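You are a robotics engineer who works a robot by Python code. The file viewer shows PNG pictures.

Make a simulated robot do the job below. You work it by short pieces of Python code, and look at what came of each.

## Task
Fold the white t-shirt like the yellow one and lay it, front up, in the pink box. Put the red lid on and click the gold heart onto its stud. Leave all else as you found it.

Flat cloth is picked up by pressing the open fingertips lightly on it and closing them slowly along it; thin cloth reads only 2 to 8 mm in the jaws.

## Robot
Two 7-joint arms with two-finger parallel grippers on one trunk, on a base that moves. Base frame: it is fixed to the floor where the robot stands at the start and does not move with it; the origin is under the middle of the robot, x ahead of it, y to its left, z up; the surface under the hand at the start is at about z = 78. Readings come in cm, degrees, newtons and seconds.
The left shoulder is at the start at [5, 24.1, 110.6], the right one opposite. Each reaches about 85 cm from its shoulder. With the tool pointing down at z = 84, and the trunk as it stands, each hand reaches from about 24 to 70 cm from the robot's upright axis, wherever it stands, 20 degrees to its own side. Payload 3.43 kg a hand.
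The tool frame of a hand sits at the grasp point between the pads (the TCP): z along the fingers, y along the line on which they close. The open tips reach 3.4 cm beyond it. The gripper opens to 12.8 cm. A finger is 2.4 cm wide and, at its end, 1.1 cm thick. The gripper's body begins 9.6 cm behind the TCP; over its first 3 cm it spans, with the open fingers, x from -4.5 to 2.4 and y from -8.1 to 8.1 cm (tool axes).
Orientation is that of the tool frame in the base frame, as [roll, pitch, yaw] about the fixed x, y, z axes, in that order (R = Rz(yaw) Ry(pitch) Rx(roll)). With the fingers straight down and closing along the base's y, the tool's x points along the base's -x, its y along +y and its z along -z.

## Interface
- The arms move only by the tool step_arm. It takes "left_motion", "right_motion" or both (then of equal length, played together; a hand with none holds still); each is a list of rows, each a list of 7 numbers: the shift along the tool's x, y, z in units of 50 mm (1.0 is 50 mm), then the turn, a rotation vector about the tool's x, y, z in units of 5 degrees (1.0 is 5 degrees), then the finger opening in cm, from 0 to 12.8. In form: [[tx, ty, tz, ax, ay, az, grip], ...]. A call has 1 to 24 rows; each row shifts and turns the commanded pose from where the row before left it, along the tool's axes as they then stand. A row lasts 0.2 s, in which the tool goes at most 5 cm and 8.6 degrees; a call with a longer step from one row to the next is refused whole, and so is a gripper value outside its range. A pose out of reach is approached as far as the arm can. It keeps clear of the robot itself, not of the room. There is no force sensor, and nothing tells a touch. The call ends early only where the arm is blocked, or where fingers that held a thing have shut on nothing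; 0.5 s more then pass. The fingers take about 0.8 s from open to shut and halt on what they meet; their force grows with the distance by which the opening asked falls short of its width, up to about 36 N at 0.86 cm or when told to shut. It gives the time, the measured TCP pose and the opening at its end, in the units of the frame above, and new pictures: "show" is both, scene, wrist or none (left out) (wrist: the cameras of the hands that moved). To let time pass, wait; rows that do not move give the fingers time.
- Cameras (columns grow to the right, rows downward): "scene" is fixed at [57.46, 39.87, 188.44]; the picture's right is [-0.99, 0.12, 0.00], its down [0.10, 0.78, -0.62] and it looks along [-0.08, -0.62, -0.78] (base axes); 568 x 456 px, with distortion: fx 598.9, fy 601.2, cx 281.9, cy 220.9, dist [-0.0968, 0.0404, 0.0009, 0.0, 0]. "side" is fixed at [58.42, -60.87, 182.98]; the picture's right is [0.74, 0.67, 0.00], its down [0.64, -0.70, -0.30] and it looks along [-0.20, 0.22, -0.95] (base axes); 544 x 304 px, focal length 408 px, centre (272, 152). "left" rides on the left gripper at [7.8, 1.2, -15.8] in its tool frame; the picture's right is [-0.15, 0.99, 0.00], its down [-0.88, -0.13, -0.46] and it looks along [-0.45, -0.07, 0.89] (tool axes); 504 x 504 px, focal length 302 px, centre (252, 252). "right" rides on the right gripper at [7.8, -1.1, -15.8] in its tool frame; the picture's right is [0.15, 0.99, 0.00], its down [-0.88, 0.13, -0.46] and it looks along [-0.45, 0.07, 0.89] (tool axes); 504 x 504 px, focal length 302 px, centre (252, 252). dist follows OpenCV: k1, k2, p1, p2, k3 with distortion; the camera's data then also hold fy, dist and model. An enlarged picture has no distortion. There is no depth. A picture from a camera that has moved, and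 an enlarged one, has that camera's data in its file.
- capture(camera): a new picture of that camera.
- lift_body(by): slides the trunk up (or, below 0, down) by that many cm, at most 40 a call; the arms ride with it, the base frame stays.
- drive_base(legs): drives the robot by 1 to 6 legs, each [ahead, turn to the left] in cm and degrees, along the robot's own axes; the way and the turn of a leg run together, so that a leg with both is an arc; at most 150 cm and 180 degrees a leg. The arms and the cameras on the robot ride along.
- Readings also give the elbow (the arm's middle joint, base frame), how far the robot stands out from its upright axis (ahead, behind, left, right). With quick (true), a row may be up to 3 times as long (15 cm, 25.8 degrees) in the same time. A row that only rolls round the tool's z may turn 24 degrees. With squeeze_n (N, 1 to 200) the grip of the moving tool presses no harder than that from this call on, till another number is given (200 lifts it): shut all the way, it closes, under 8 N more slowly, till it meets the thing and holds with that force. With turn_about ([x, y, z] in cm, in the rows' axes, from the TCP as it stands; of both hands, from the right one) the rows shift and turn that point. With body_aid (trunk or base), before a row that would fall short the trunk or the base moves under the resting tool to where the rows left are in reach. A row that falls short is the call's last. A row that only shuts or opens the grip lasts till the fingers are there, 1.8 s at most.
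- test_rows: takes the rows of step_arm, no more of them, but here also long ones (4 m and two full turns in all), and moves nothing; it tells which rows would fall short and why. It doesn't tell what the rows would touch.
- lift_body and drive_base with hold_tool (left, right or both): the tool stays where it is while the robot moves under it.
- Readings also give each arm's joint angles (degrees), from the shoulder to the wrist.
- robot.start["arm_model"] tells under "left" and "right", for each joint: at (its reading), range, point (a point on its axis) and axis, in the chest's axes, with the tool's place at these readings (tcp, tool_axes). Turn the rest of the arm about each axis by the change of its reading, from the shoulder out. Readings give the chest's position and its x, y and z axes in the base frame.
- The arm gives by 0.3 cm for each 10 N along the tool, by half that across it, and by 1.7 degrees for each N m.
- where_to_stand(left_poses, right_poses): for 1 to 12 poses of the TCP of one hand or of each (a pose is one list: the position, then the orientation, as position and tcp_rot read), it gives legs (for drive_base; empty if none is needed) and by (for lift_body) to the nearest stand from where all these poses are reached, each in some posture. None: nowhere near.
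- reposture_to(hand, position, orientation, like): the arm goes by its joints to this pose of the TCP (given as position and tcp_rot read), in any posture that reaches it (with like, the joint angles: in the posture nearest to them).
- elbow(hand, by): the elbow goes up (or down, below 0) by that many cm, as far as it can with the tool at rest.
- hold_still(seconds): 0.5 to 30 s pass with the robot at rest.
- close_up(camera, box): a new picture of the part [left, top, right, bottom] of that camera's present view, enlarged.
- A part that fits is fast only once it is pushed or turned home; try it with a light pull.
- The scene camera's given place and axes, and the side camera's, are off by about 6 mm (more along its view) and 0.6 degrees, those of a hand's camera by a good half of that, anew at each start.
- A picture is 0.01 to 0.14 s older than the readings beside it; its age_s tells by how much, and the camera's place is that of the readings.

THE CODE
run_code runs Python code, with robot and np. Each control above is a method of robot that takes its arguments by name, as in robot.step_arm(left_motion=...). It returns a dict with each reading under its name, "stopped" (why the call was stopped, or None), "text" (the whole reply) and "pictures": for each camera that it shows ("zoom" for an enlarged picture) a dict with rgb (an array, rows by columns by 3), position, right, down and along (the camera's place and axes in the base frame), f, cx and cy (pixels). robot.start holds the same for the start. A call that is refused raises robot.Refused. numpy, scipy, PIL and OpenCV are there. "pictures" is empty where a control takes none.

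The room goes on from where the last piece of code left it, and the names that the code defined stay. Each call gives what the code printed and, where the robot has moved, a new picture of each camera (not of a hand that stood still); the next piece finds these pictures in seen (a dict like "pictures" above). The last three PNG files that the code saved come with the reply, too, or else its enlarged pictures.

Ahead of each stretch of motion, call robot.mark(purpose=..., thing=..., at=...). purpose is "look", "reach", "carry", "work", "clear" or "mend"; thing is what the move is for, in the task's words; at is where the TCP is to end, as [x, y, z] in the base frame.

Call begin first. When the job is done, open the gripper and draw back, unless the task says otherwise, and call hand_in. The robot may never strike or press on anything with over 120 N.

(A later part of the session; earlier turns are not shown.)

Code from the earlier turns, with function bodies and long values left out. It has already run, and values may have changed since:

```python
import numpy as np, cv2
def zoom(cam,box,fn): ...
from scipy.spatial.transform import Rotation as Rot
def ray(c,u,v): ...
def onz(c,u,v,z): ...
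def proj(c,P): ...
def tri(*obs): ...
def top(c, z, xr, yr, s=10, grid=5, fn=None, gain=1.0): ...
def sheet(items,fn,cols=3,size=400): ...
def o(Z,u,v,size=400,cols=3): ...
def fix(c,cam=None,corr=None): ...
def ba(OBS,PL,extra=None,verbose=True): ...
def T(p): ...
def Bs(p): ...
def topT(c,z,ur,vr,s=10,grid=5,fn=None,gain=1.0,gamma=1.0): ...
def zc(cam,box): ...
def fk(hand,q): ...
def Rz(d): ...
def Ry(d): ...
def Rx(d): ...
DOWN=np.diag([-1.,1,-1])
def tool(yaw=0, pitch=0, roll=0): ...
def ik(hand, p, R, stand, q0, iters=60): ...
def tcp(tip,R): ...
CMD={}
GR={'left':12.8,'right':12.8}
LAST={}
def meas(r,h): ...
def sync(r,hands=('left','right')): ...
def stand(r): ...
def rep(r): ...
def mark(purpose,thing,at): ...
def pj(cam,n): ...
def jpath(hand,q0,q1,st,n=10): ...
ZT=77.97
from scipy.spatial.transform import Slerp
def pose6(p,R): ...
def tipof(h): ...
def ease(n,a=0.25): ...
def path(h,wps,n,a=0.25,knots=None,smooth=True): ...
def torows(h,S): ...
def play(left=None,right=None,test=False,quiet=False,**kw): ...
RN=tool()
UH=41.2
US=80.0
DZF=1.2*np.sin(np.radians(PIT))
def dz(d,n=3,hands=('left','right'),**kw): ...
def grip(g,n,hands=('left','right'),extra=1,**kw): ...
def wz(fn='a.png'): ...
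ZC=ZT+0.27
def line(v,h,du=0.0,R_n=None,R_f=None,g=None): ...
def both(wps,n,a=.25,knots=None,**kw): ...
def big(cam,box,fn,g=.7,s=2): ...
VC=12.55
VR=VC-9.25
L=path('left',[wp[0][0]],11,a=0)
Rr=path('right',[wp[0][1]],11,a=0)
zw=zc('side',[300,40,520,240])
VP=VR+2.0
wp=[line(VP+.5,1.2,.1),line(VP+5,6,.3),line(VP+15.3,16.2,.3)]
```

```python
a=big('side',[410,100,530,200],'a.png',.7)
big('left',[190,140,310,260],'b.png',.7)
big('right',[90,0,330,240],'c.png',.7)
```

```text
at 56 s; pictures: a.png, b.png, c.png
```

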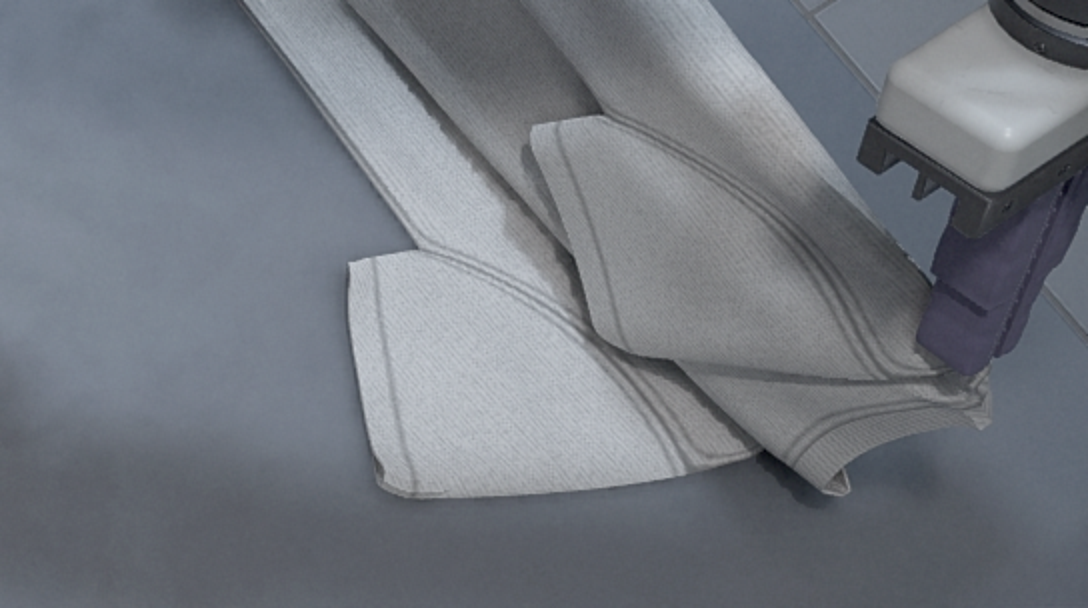

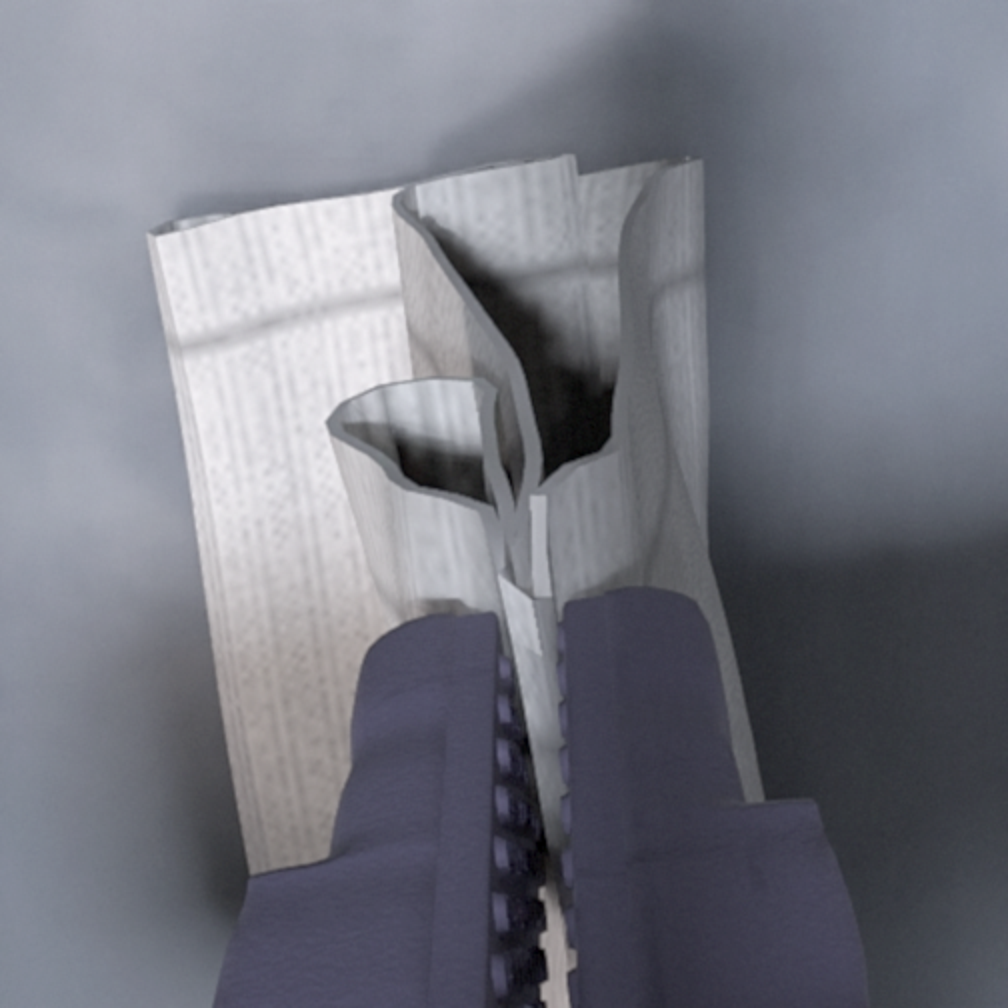

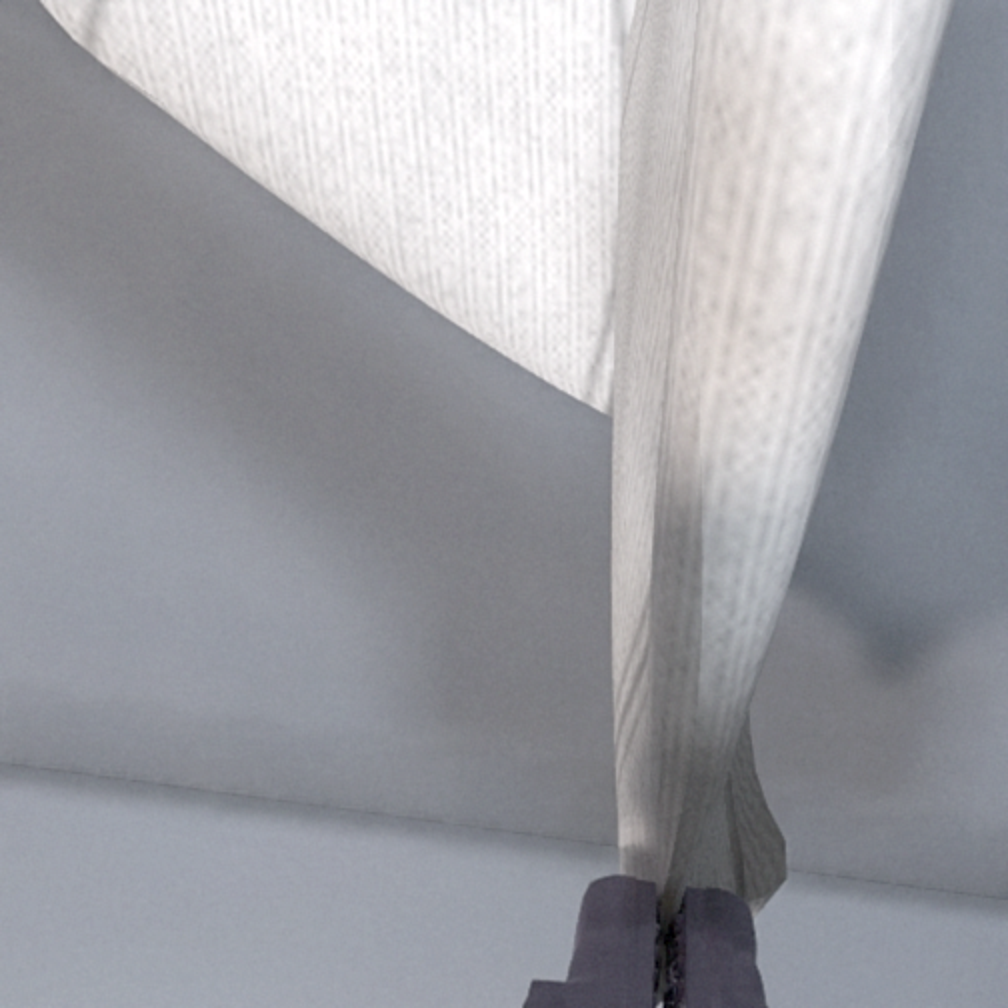

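```python
for n_,(u_,v_) in dict(tip=(612,345),low=(530,127),pit=(603,114),bulge=(470,145),ltip=(382,488),llow=(348,263),lpit=(420,248)).items():
    print(n_,[T(onz(a,u_/2,v_/2,z)).round(1) for z in (78.3,80,82,85,88)])
```

```text
tip [array([73.4, 19. , 78.3]), array([73.4, 18.1, 80. ]), array([73.4, 16.9, 82. ]), array([73.4, 15.1, 85. ]), array([73.4, 13.4, 88. ])]
low [array([63.4, 22.6, 78.3]), array([63.6, 21.6, 80. ]), array([63.8, 20.3, 82. ]), array([64. , 18.5, 85. ]), array([64.3, 16.6, 88. ])]
pit [array([64.7, 25.8, 78.3]), array([64.8, 24.7, 80. ]), array([65. , 23.5, 82. ]), array([65.2, 21.5, 85. ]), array([65.4, 19.6, 88. ])]
bulge [array([62.7, 19.7, 78.3]), array([62.8, 18.7, 80. ]), array([63. , 17.5, 82. ]), array([63.3, 15.8, 85. ]), array([63.6, 14. , 88. ])]
ltip [array([73.2,  6.3, 78.3]), array([73.2,  5.5, 80. ]), array([73.2,  4.6, 82. ]), array([73.2,  3.2, 85. ]), array([73.2,  1.9, 88. ])]
llow [array([64.2, 11.5, 78.3]), array([64.4, 10.6, 80. ]), array([64.5,  9.6, 82. ]), array([64.8,  8.1, 85. ]), array([65. ,  6.5, 88. ])]
lpit [array([65.4, 14.7, 78.3]), array([65.5, 13.8, 80. ]), array([65.6, 12.7, 82. ]), array([65.9, 11.1, 85. ]), array([66.1,  9.4, 88. ])]
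at 56 s; pictures: none, as the robot has not moved
```

```python
mark('work','white t-shirt, lay right fold down',tcp((UH,VP-.3,ZC+.5),RN))
wp=[line(VP+14.6,15.0,.3),line(VP+11.4,13.1,.3),line(VP+4.2,5.9,.3),line(VP-0.35,0.55,.2)]
r=both(wp,18,a=.22);wz()
big('scene',[80,240,380,456],'b.png',.8)
zw=zc('side',[300,40,520,240]);topT(zw,78.8,(33,95),(-25,40),s=15,fn='c.png',gain=1.3)
```

```text
t 60.1 stopped None stand [  8.2   2.9  22.9 115.6]
  left tip [41.05  5.   78.84] gap 0.38 dev [0.03 0.06 0.05] [-0.1 -0.3  0.1] q [91.4, -9.2, -108.9, 94.0, 89.8, -70.8, 80.2] elb [ 34.  33. 116.]
  right tip [80.04  4.96 79.31] gap 0.29 dev [ 0.03 -0.01  0.01] [ 0.3 -0.1 -0. ] q [84.4, 30.2, -103.4, 68.3, 66.9, -62.6, 70.9] elb [ 53. -19. 112.]
at 60 s; pictures: scene, right, left, side, a.png, b.png, c.png
```

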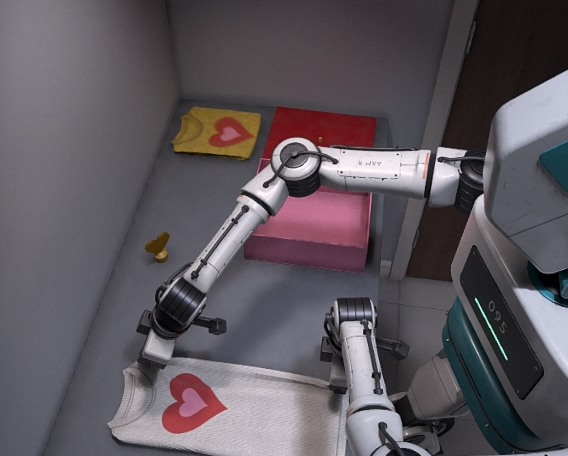

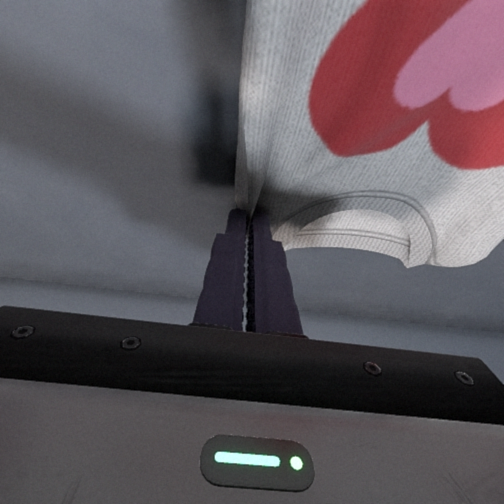

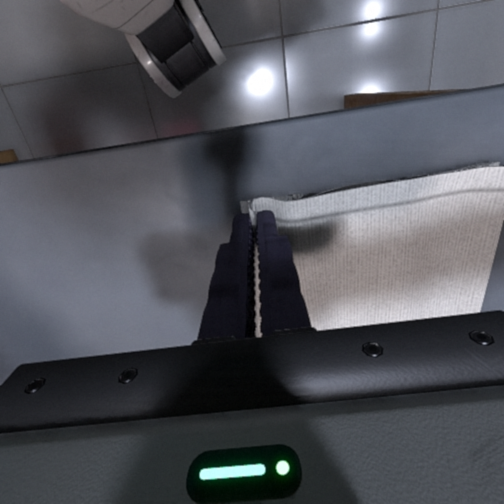

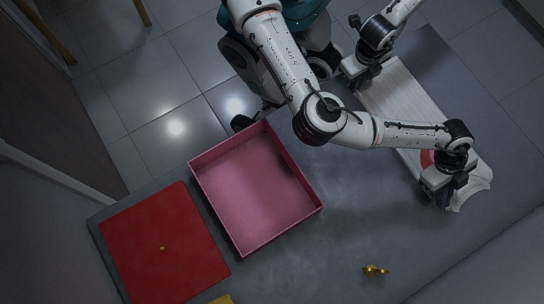

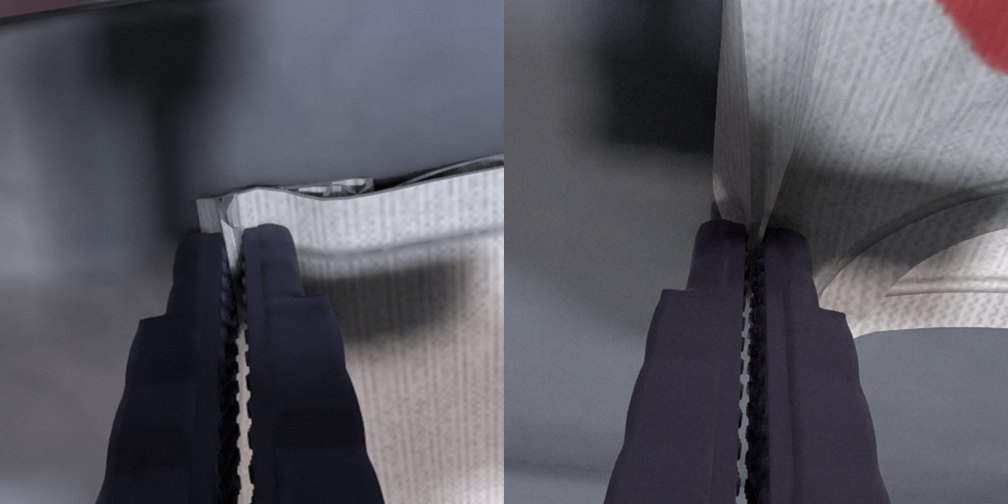

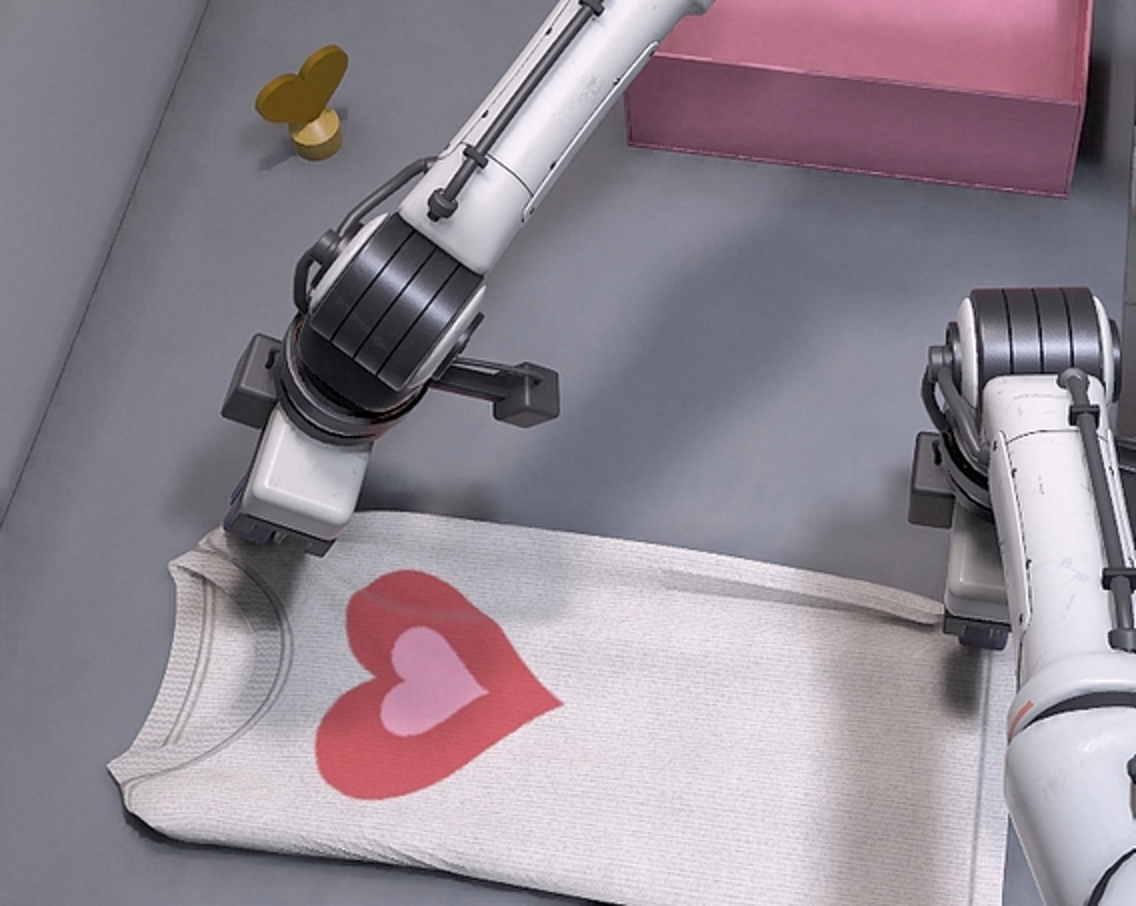

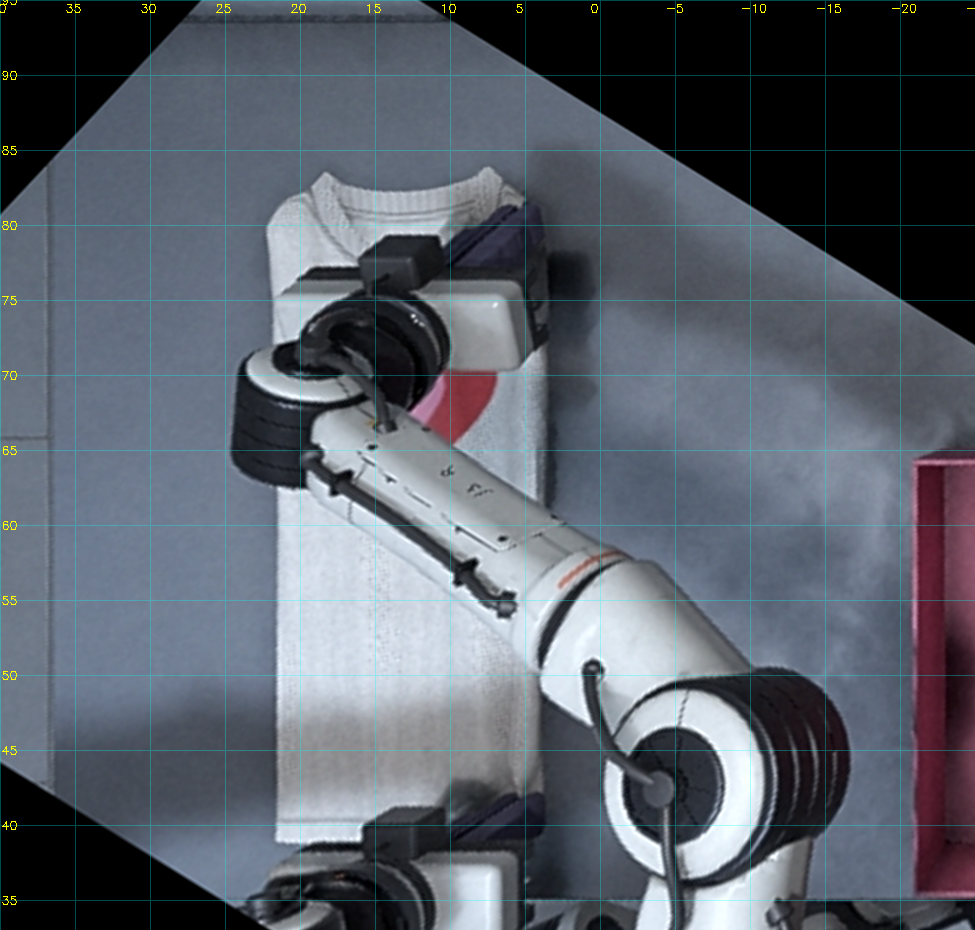

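```python
mark('clear','white t-shirt',tcp((UH,VP-1,ZC+7),RN))
w0=(((UH-.2,VP-0.7,ZC+.55),None,0),((US,VP-1.0,ZC+.55+DZF),None,0))
w1=(((UH-.2,VP-1.5,ZC+.85),None,2.2),((US,VP-1.8,ZC+.85+DZF),None,2.2))
w2=(((UH-.2,VP-1.6,ZC+2),None,3.0),((US,VP-1.9,ZC+2+DZF),None,3.0))
w3=(((UH+.5,VP-1.0,ZC+7),None,4.6),((US-.5,VP-2.2,ZC+7+DZF),None,4.6))
r=both([w0,w1,w2,w3],11,a=.15,knots=[2,6,8,11]);wz()
a=big('scene',[80,300,380,456],'b.png',.8)
zw=zc('side',[300,40,520,240]);topT(zw,78.8,(33,95),(-25,40),s=15,fn='c.png',gain=1.3)
```

```text
t 63.4 stopped None stand [  8.2   2.9  22.9 115.7]
  left tip [41.77  4.32 85.23] gap 4.45 dev [ 0.06  0.02 -0.01] [-0.1 -0.2  0.2] q [96.3, -8.8, -101.4, 93.8, 95.4, -77.2, 78.7] elb [ 34.  33. 119.]
  right tip [79.48  3.09 85.75] gap 4.68 dev [-0.03 -0.01  0.  ] [-0.1 -0.2 -0. ] q [91.1, 35.7, -102.2, 76.4, 69.5, -68.9, 70.0] elb [ 53. -22. 116.]
at 63 s; pictures: scene, right, left, side, a.png, b.png, c.png
```

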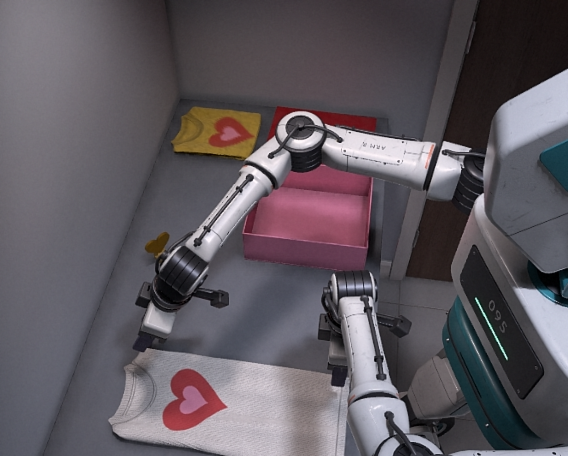

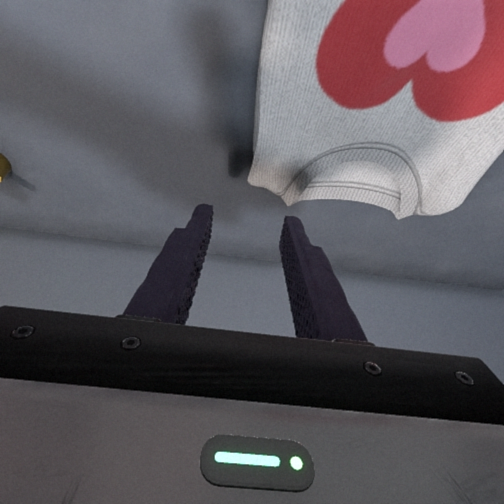

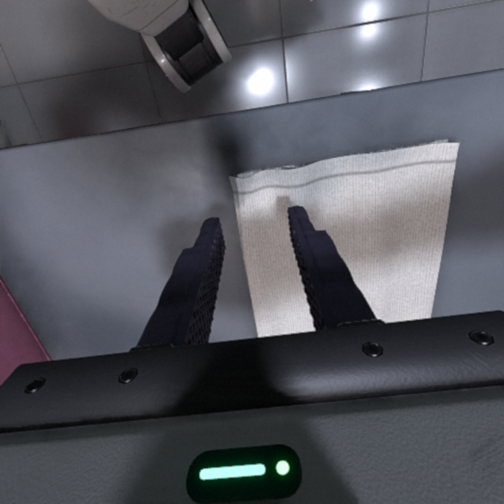

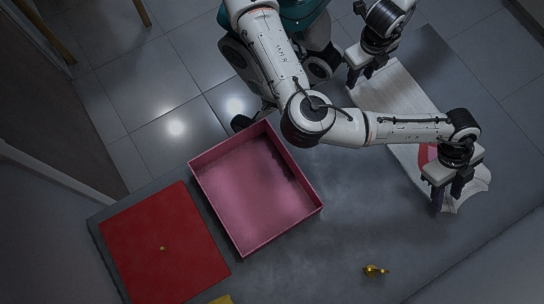

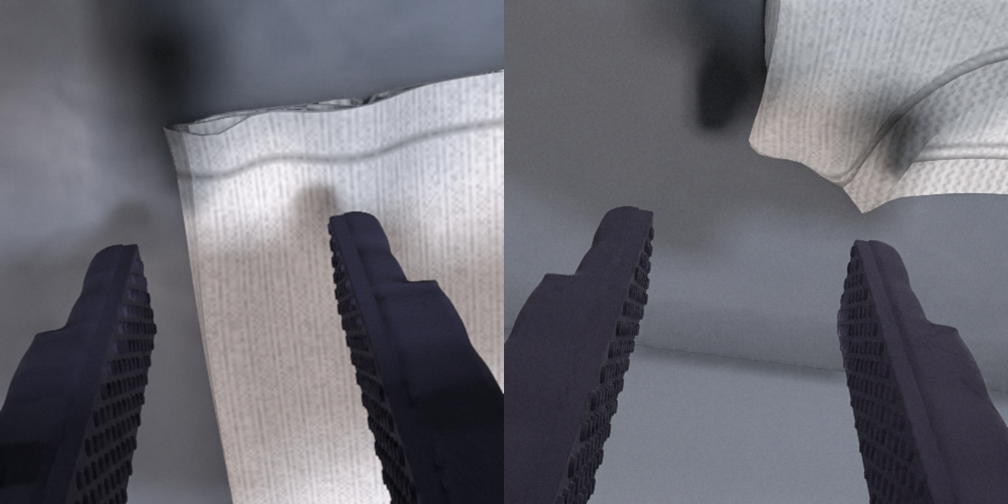

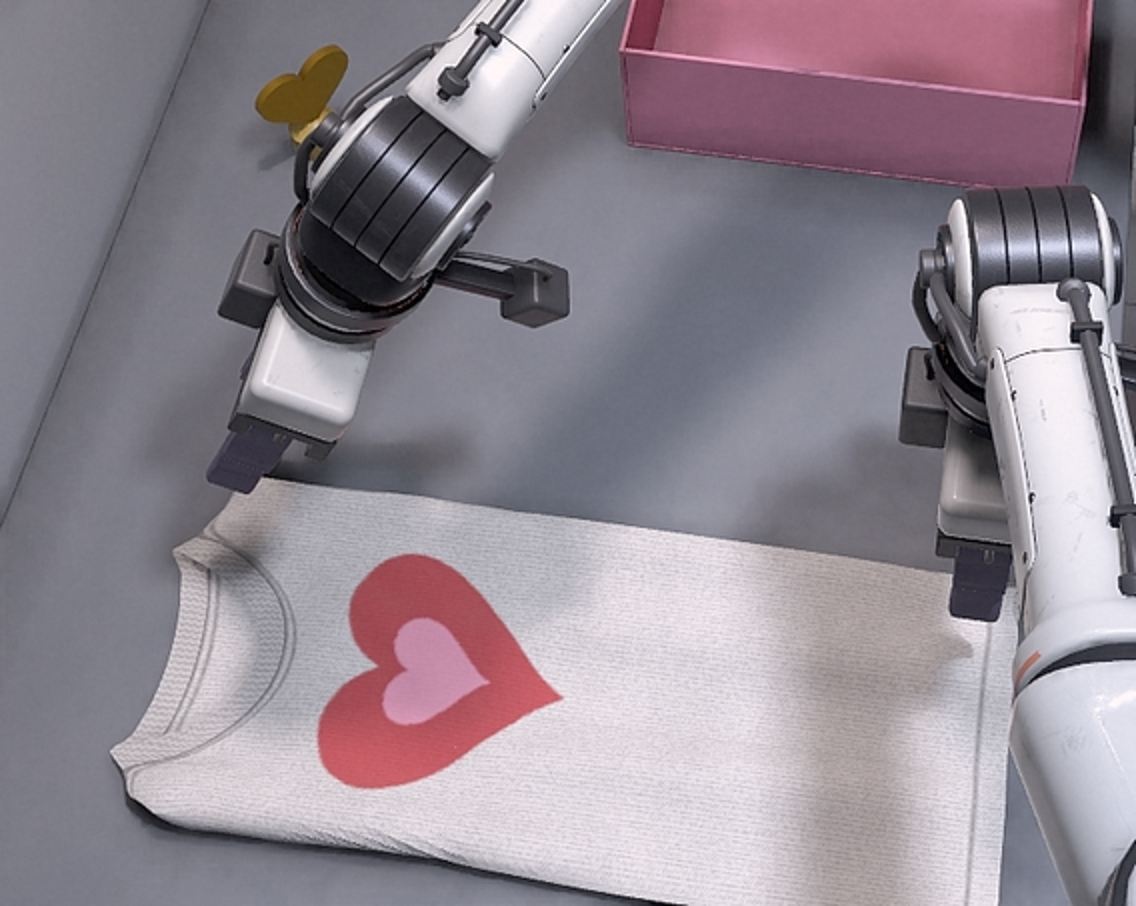

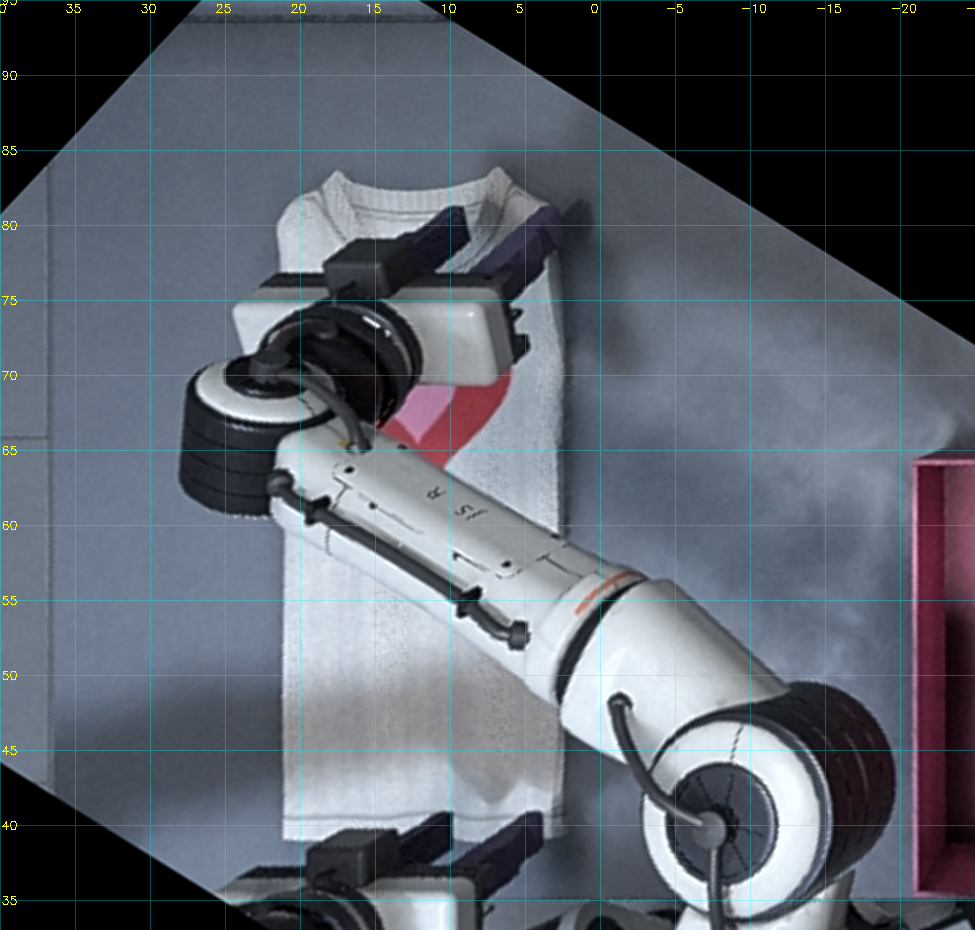

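```python
VM=11.8;UM=60.8;HS=7.0;RO=6
BC=np.array([51.8,-33.9])
def pair(u,v,z,pitch=0,g=None,hs=None):
    hs=hs or HS
    RL=Ry(-pitch)@Rx(-RO)@Rz(-90)@DOWN;RR=Ry(-pitch)@Rx(RO)@Rz(90)@DOWN
    return ((u,v+hs,z),RL,g),((u,v-hs,z),RR,g)
def segd(a,b,c,d):
    s=np.linspace(0,1,15)[:,None];A=a+(b-a)*s;B=c+(d-c)*s;return np.linalg.norm(A[:,None]-B[None],axis=2).min()
def chk(seq,qL,qR):
    for name,w,hd in seq:
        s_=(8.2,2.9,hd,115.6)
        qL,eL,pL=ik('left',tcp(w[0][0],w[0][1]),w[0][1],s_,qL,80);qR,eR,pR=ik('right',tcp(w[1][0],w[1][1]),w[1][1],s_,qR,80)
        print(name,hd,'L',qL.round(0),round(eL,1),'R',qR.round(0),round(eR,1),'d',round(segd(pL[3],pL[5],pR[3],pR[5]),1),'elbR',pR[3].round(0),'elbL',pL[3].round(0))
r=LAST['r']
for H2 in (-27,-32):
  seq=[('pinch',pair(UM,VM,78.7),23),('lift',pair(UM,VM,100,15),23),('top',pair(UM,4,110,28),23),('top',pair(UM,4,110,28),0),('top',pair(UM,4,110,28),H2),
     ('over',pair(62,-15,110,28),H2),('over',pair(62.5,BC[1],110,28),H2),('down',pair(63,BC[1],99,28),H2),('mid',pair(52,BC[1],89,15),H2),('end',pair(42.5,BC[1],79.5,0),H2)]
  chk(seq,r['left_joint angles'],r['right_joint angles'])
a=zc('scene',[80,300,380,456]);topT(a,78.8,(33,90),(-5,28),s=18,fn='a.png')
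```

```text
pinch 23 L [ 79.  -8. -91.  41.  88. -80. -64.] 0.0 R [ 81.  43. -95.  95.  84. -73. -14.] 0.0 d 19.6 elbR [ 52. -26. 112.] elbL [ 33.  33. 110.]
lift 23 L [100.   7. -85.  72.  92. -84. -48.] 0.0 R [107.  45. -92. 110.  90. -89.  -4.] 0.0 d 19.6 elbR [ 51. -28. 122.] elbL [ 31.  40. 121.]
top 23 L [111.   1. -83.  77.  90. -80. -35.] 0.0 R [123.  58. -91. 121.  92. -96.  -7.] 0.0 d 19.6 elbR [ 46. -35. 125.] elbL [ 30.  37. 127.]
top 0 L [116.  31. -88. 102.  90. -85. -20.] 0.0 R [117.  28. -90. 100.  91. -84. -18.] 0.0 d 19.6 elbR [ 38. -34. 129.] elbL [ 38.  41. 128.]
top -27 L [ 124.   68.  -89.  125.   92. -100.   -9.] 0.0 R [113.  -7. -84.  71.  92. -78. -38.] 0.0 d 19.6 elbR [ 29. -28. 128.] elbL [ 46.  42. 123.]
over -27 L [122.  32. -96. 102.  90. -92.   3.] 0.0 R [107.  15. -82.  74.  93. -80. -57.] 0.0 d 19.6 elbR [ 25. -40. 125.] elbL [ 51.  25. 130.]
over -27 L [114.  -5. -94.  54.  86. -91.  -7.] 0.0 R [104.  24. -78.  53.  94. -83. -88.] 0.0 d 19.6 elbR [ 22. -43. 123.] elbL [ 46.   5. 128.]
down -27 L [103.  -1. -96.  64.  76. -85.   1.] 0.0 R [ 91.  28. -78.  62.  88. -74. -85.] 0.0 d 19.6 elbR [ 21. -45. 117.] elbL [ 49.   6. 122.]
mid -27 L [ 93.  -2. -95.  75.  78. -83.  14.] 0.0 R [ 84.  40. -81.  81.  87. -78. -78.] 0.0 d 19.6 elbR [ 15. -49. 113.] elbL [ 50.   6. 117.]
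end -27 L [ 79.  -3. -94.  75.  78. -79.  16.] 0.0 R [ 77.  44. -87.  85.  87. -82. -76.] 0.0 d 19.6 elbR [ 13. -49. 110.] elbL [ 49.   5. 110.]
pinch 23 L [ 79.  -8. -91.  41.  88. -80. -64.] 0.0 R [ 81.  43. -95.  95.  84. -73. -14.] 0.0 d 19.6 elbR [ 52. -26. 112.] elbL [ 33.  33. 110.]
lift 23 L [100.   7. -85.  72.  92. -84. -48.] 0.0 R [107.  45. -92. 110.  90. -89.  -4.] 0.0 d 19.6 elbR [ 51. -28. 122.] elbL [ 31.  40. 121.]
top 23 L [111.   1. -83.  77.  90. -80. -35.] 0.0 R [123.  58. -91. 121.  92. -96.  -7.] 0.0 d 19.6 elbR [ 46. -35. 125.] elbL [ 30.  37. 127.]
top 0 L [116.  31. -88. 102.  90. -85. -20.] 0.0 R [117.  28. -90. 100.  91. -84. -18.] 0.0 d 19.6 elbR [ 38. -34. 129.] elbL [ 38.  41. 128.]
top -32 L [ 125.   75.  -87.  129.   93. -105.   -8.] 0.0 R [113. -14. -83.  64.  93. -77. -42.] 0.0 d 19.6 elbR [ 28. -27. 128.] elbL [ 48.  41. 121.]
over -32 L [123.  38. -97. 106.  90. -94.   6.] 0.0 R [107.   7. -81.  67.  93. -79. -62.] 0.0 d 19.6 elbR [ 24. -38. 125.] elbL [ 53.  24. 129.]
over -32 L [116.   3. -96.  62.  87. -91.  -2.] 0.0 R [103.  14. -76.  42.  94. -83. -93.] 0.0 d 19.5 elbR [ 22. -40. 123.] elbL [ 49.   6. 129.]
down -32 L [104.   6. -98.  71.  77. -85.   6.] 0.0 R [ 91.  18. -76.  53.  87. -74. -90.] 0.0 d 19.6 elbR [ 21. -43. 117.] elbL [ 52.   6. 123.]
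mid -32 L [ 94.   5. -97.  81.  79. -83.  18.] 0.0 R [ 84.  31. -81.  74.  87. -78. -81.] 0.0 d 19.6 elbR [ 15. -47. 113.] elbL [ 52.   5. 118.]
end -32 L [ 80.   4. -94.  81.  79. -78.  21.] 0.0 R [ 77.  35. -87.  79.  87. -83. -79.] 0.0 d 19.6 elbR [ 13. -48. 110.] elbL [ 51.   4. 110.]
at 63 s; pictures: a.png
```

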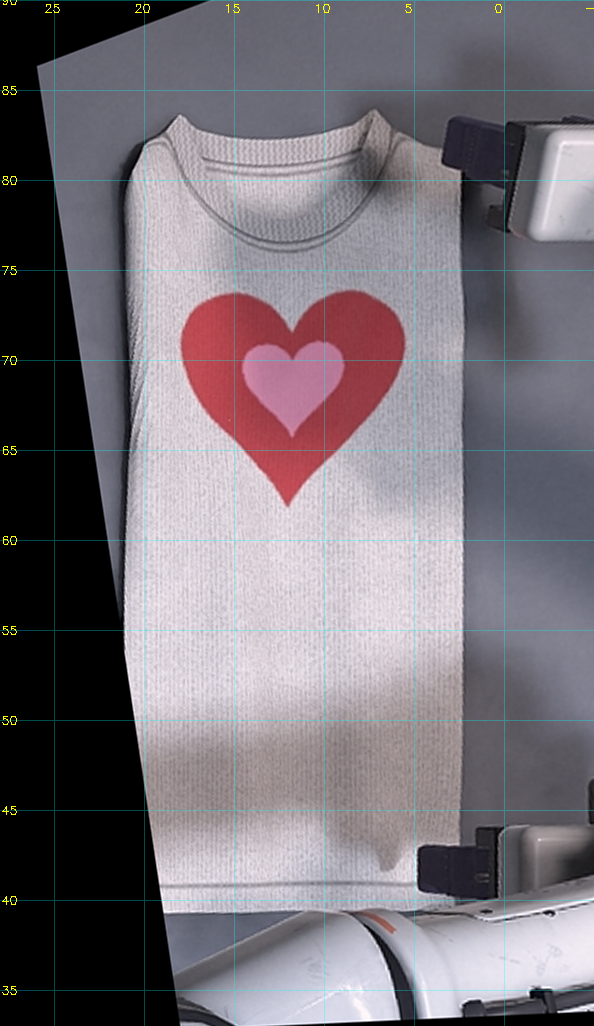

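```python
VM=11.65;UM=61.0
(pl,RL,_),(pr,RR,_)=pair(UM,VM,ZT+0.45)
def mid(R0,R1,s): return Slerp([0,1],Rot.from_matrix([R0,R1]))([s]).as_matrix()[0]
kn=[7,14,18.5,22]
L=path('left',[((48,15.5,86.5),mid(CMD['left'][1],RL,.5),5.4),((59.5,19.6,84),RL,5.4),((UM,pl[1],ZT+2.0),RL,5.4),(pl,RL,5.4)],22,a=.1,knots=kn)
Rr=path('right',[((72,1.5,86.5),mid(CMD['right'][1],RR,.5),5.4),((62,3.2,84),RR,5.4),((UM,pr[1],ZT+2.0),RR,5.4),(pr,RR,5.4)],22,a=.1,knots=kn)
for h,S in (('left',L),('right',Rr)):
    rows=np.array(torows(h,S)[0]);print(np.linalg.norm(rows[:,:3],axis=1).max()*5,np.linalg.norm(rows[:,3:6],axis=1).max()*5)
play(L,Rr,test=True)
```

```text
2.44024131777035 7.148747900648502
1.8858827348912706 7.260076987666252
every row is in reach
at 63 s; pictures: scene, side
```

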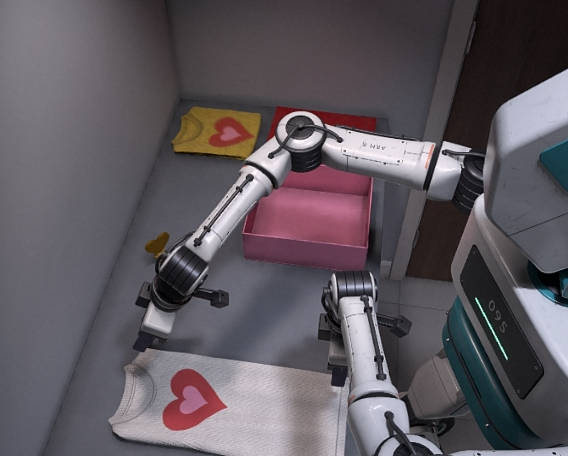

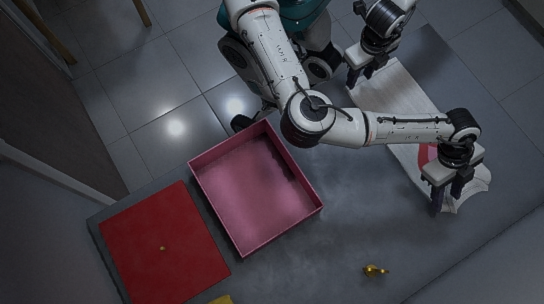

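```python
mark('reach','white t-shirt, middle fold line',tcp(pl,RL))
r=play(L,Rr);wz()
```

```text
t 68.1 stopped None stand [  8.2   2.9  22.9 115.6]
  left tip [61.1  18.62 78.57] gap 5.33 dev [ 0.09 -0.02  0.15] [-0.1 -0.1 -0.1] q [82.0, -9.0, -99.0, 39.1, 96.6, -76.4, -65.6] elb [ 34.  32. 111.]
  right tip [61.03  4.63 78.58] gap 5.38 dev [ 0.01 -0.    0.16] [-0.2 -0.3 -0.2] q [87.7, 41.7, -105.3, 94.3, 88.1, -67.6, -14.0] elb [ 52. -26. 114.]
at 68 s; pictures: scene, right, left, side, a.png
```

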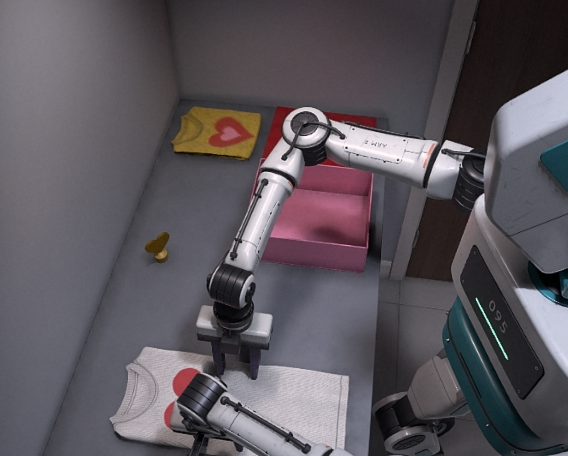

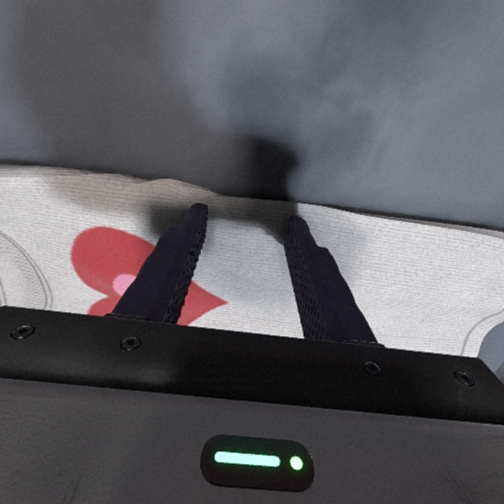

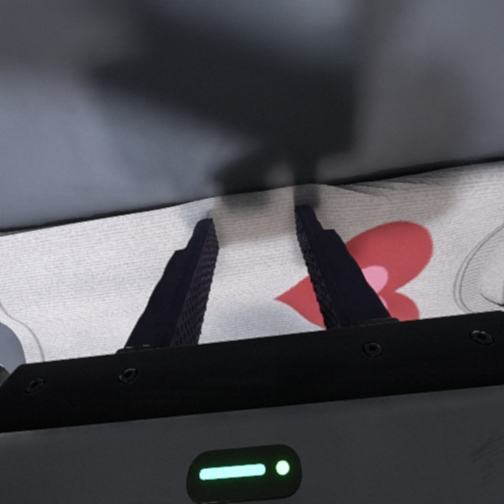

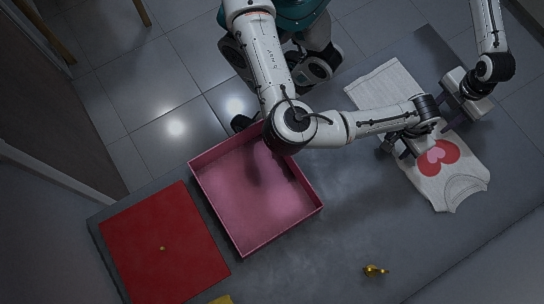

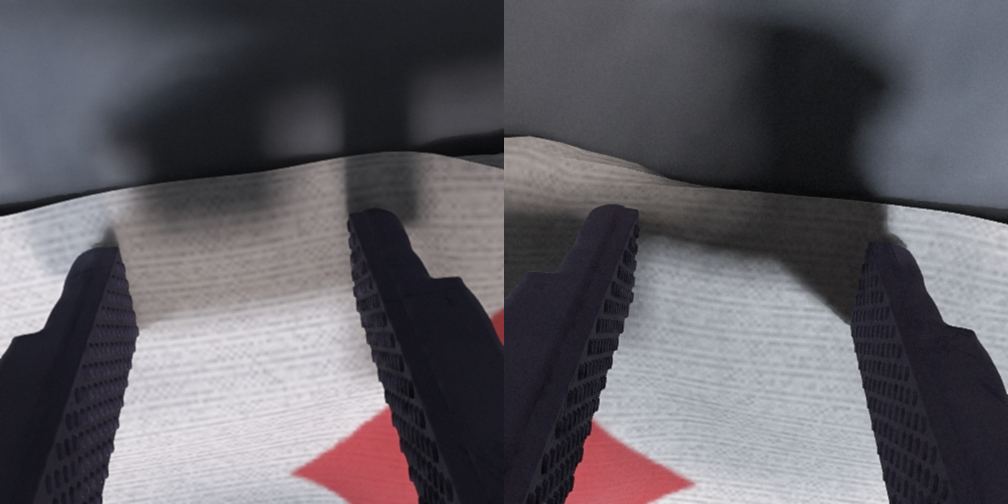

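```python
S={}
for h in ('left','right'):
    S[h]=path(h,[(tipof(h)+[0,0,-0.07],None,5.0),(tipof(h)+[0,0,-0.12],None,0.5)],12,a=0,knots=[1,12],smooth=False)
    S[h].append((S[h][-1][0],S[h][-1][1],0))
r=play(**S);wz()
big('scene',[80,280,380,456],'b.png',.8)
```

```text
t 77.9 stopped None stand [  8.2   2.9  22.9 115.6]
  left tip [61.08 18.63 78.59] gap 0.78 dev [ 0.06 -0.03  0.29] [ 0.1 -0.3 -0.1] q [82.0, -8.8, -98.9, 39.7, 96.2, -76.2, -65.2] elb [ 34.  33. 111.]
  right tip [61.01  4.7  78.59] gap 0.78 dev [-0.    0.04  0.29] [ 0.1 -0.2  0.2] q [87.4, 41.8, -105.0, 94.2, 88.2, -67.6, -14.7] elb [ 52. -26. 114.]
at 79 s; pictures: scene, right, left, side, a.png, b.png
```

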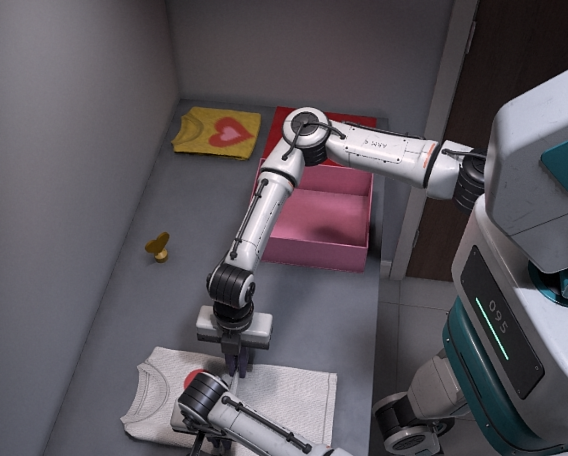

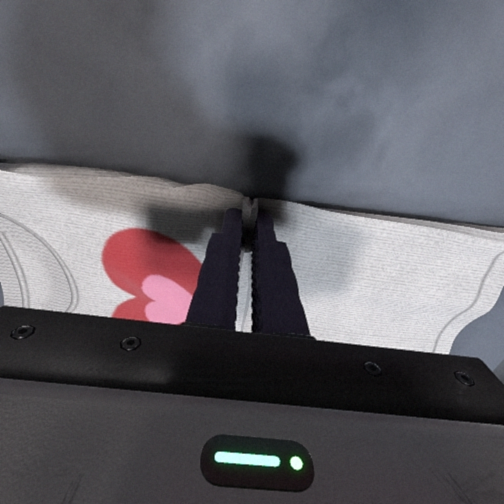

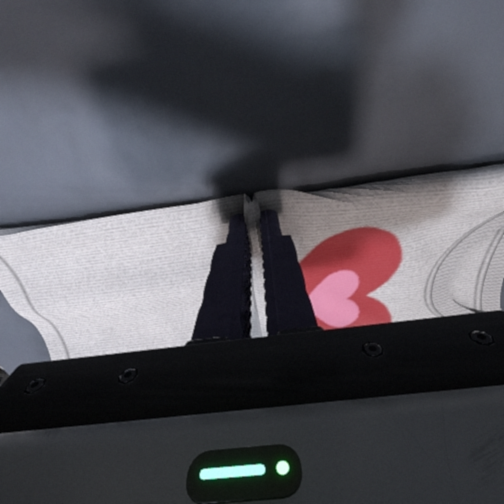

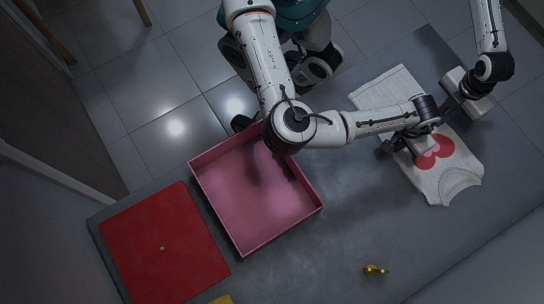

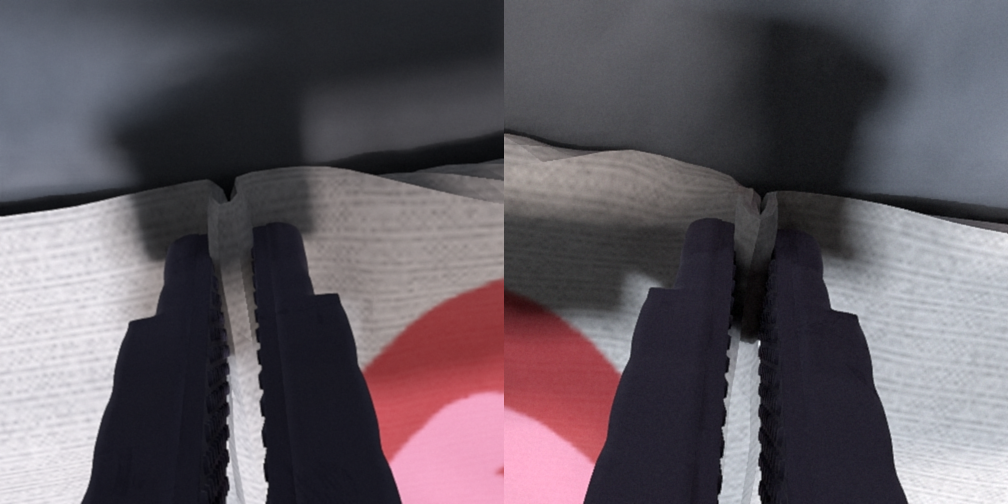

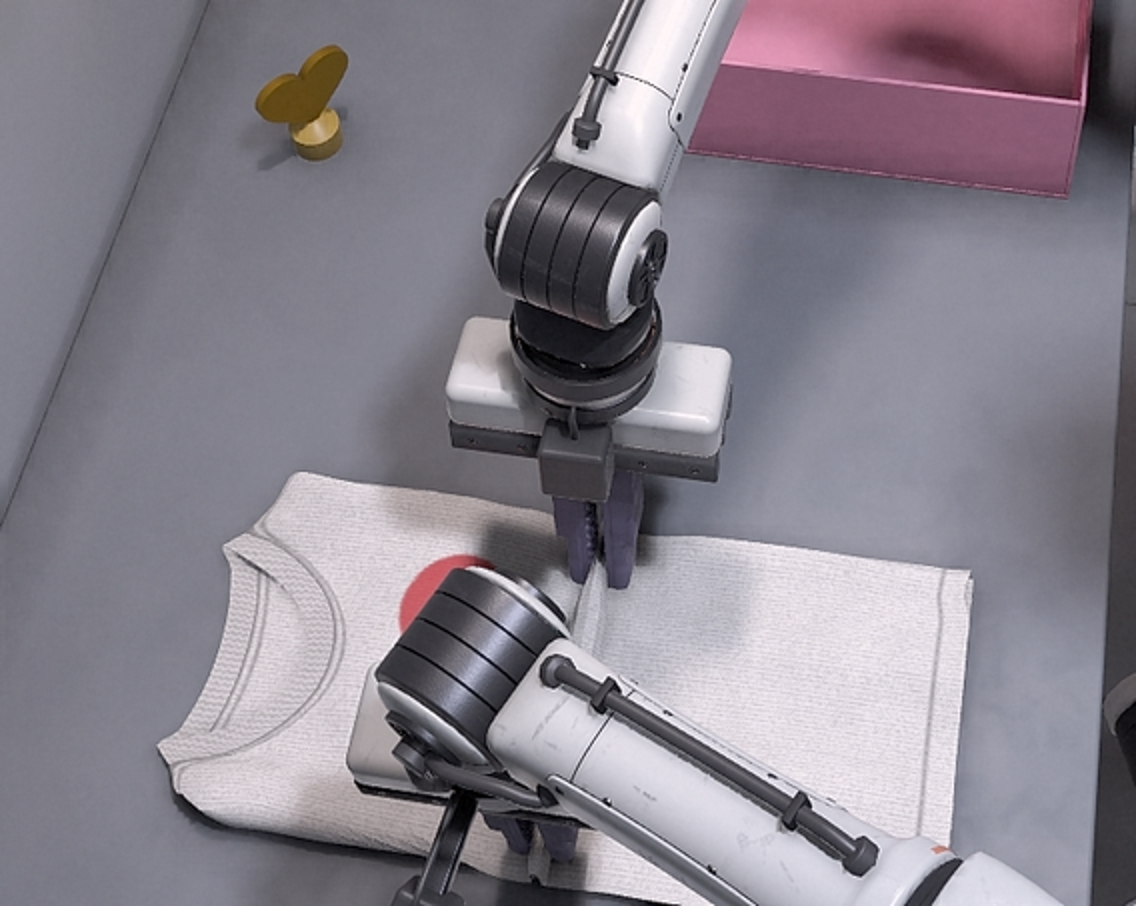

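```python
HS=7.1
wp=[pair(UM,VM,81,0),pair(UM,VM,98,10),pair(UM,9.5,106,21),pair(UM,4,110.5,26)]
mark('work','white t-shirt, fold in half',tcp(wp[-1][0][0],wp[-1][0][1]))
kn=[3,16,22,27]
both(wp,24,a=.15,knots=kn,test=True)
r=both(wp,24,a=.15,knots=kn);wz()
big('scene',[120,220,400,456],'b.png',.8);big('side',[310,40,510,220],'c.png',.7)
```

```text
every row is in reach
t 83.8 stopped None stand [  8.3   2.9  22.9 115.6]
  left tip [ 61.06  11.08 110.54] gap 0.76 dev [ 0.06 -0.01  0.04] [ 0.1 -0.1 -0.3] q [114.5, 0.2, -86.1, 73.3, 95.7, -79.5, -38.6] elb [ 30.  36. 128.]
  right tip [ 60.99  -3.14 110.53] gap 0.76 dev [-0.02 -0.02  0.03] [-0.3 -0.1 -0.1] q [122.2, 57.3, -89.0, 117.7, 93.4, -97.8, -9.0] elb [ 46. -34. 125.]
at 85 s; pictures: scene, right, left, side, a.png, b.png, c.png
```

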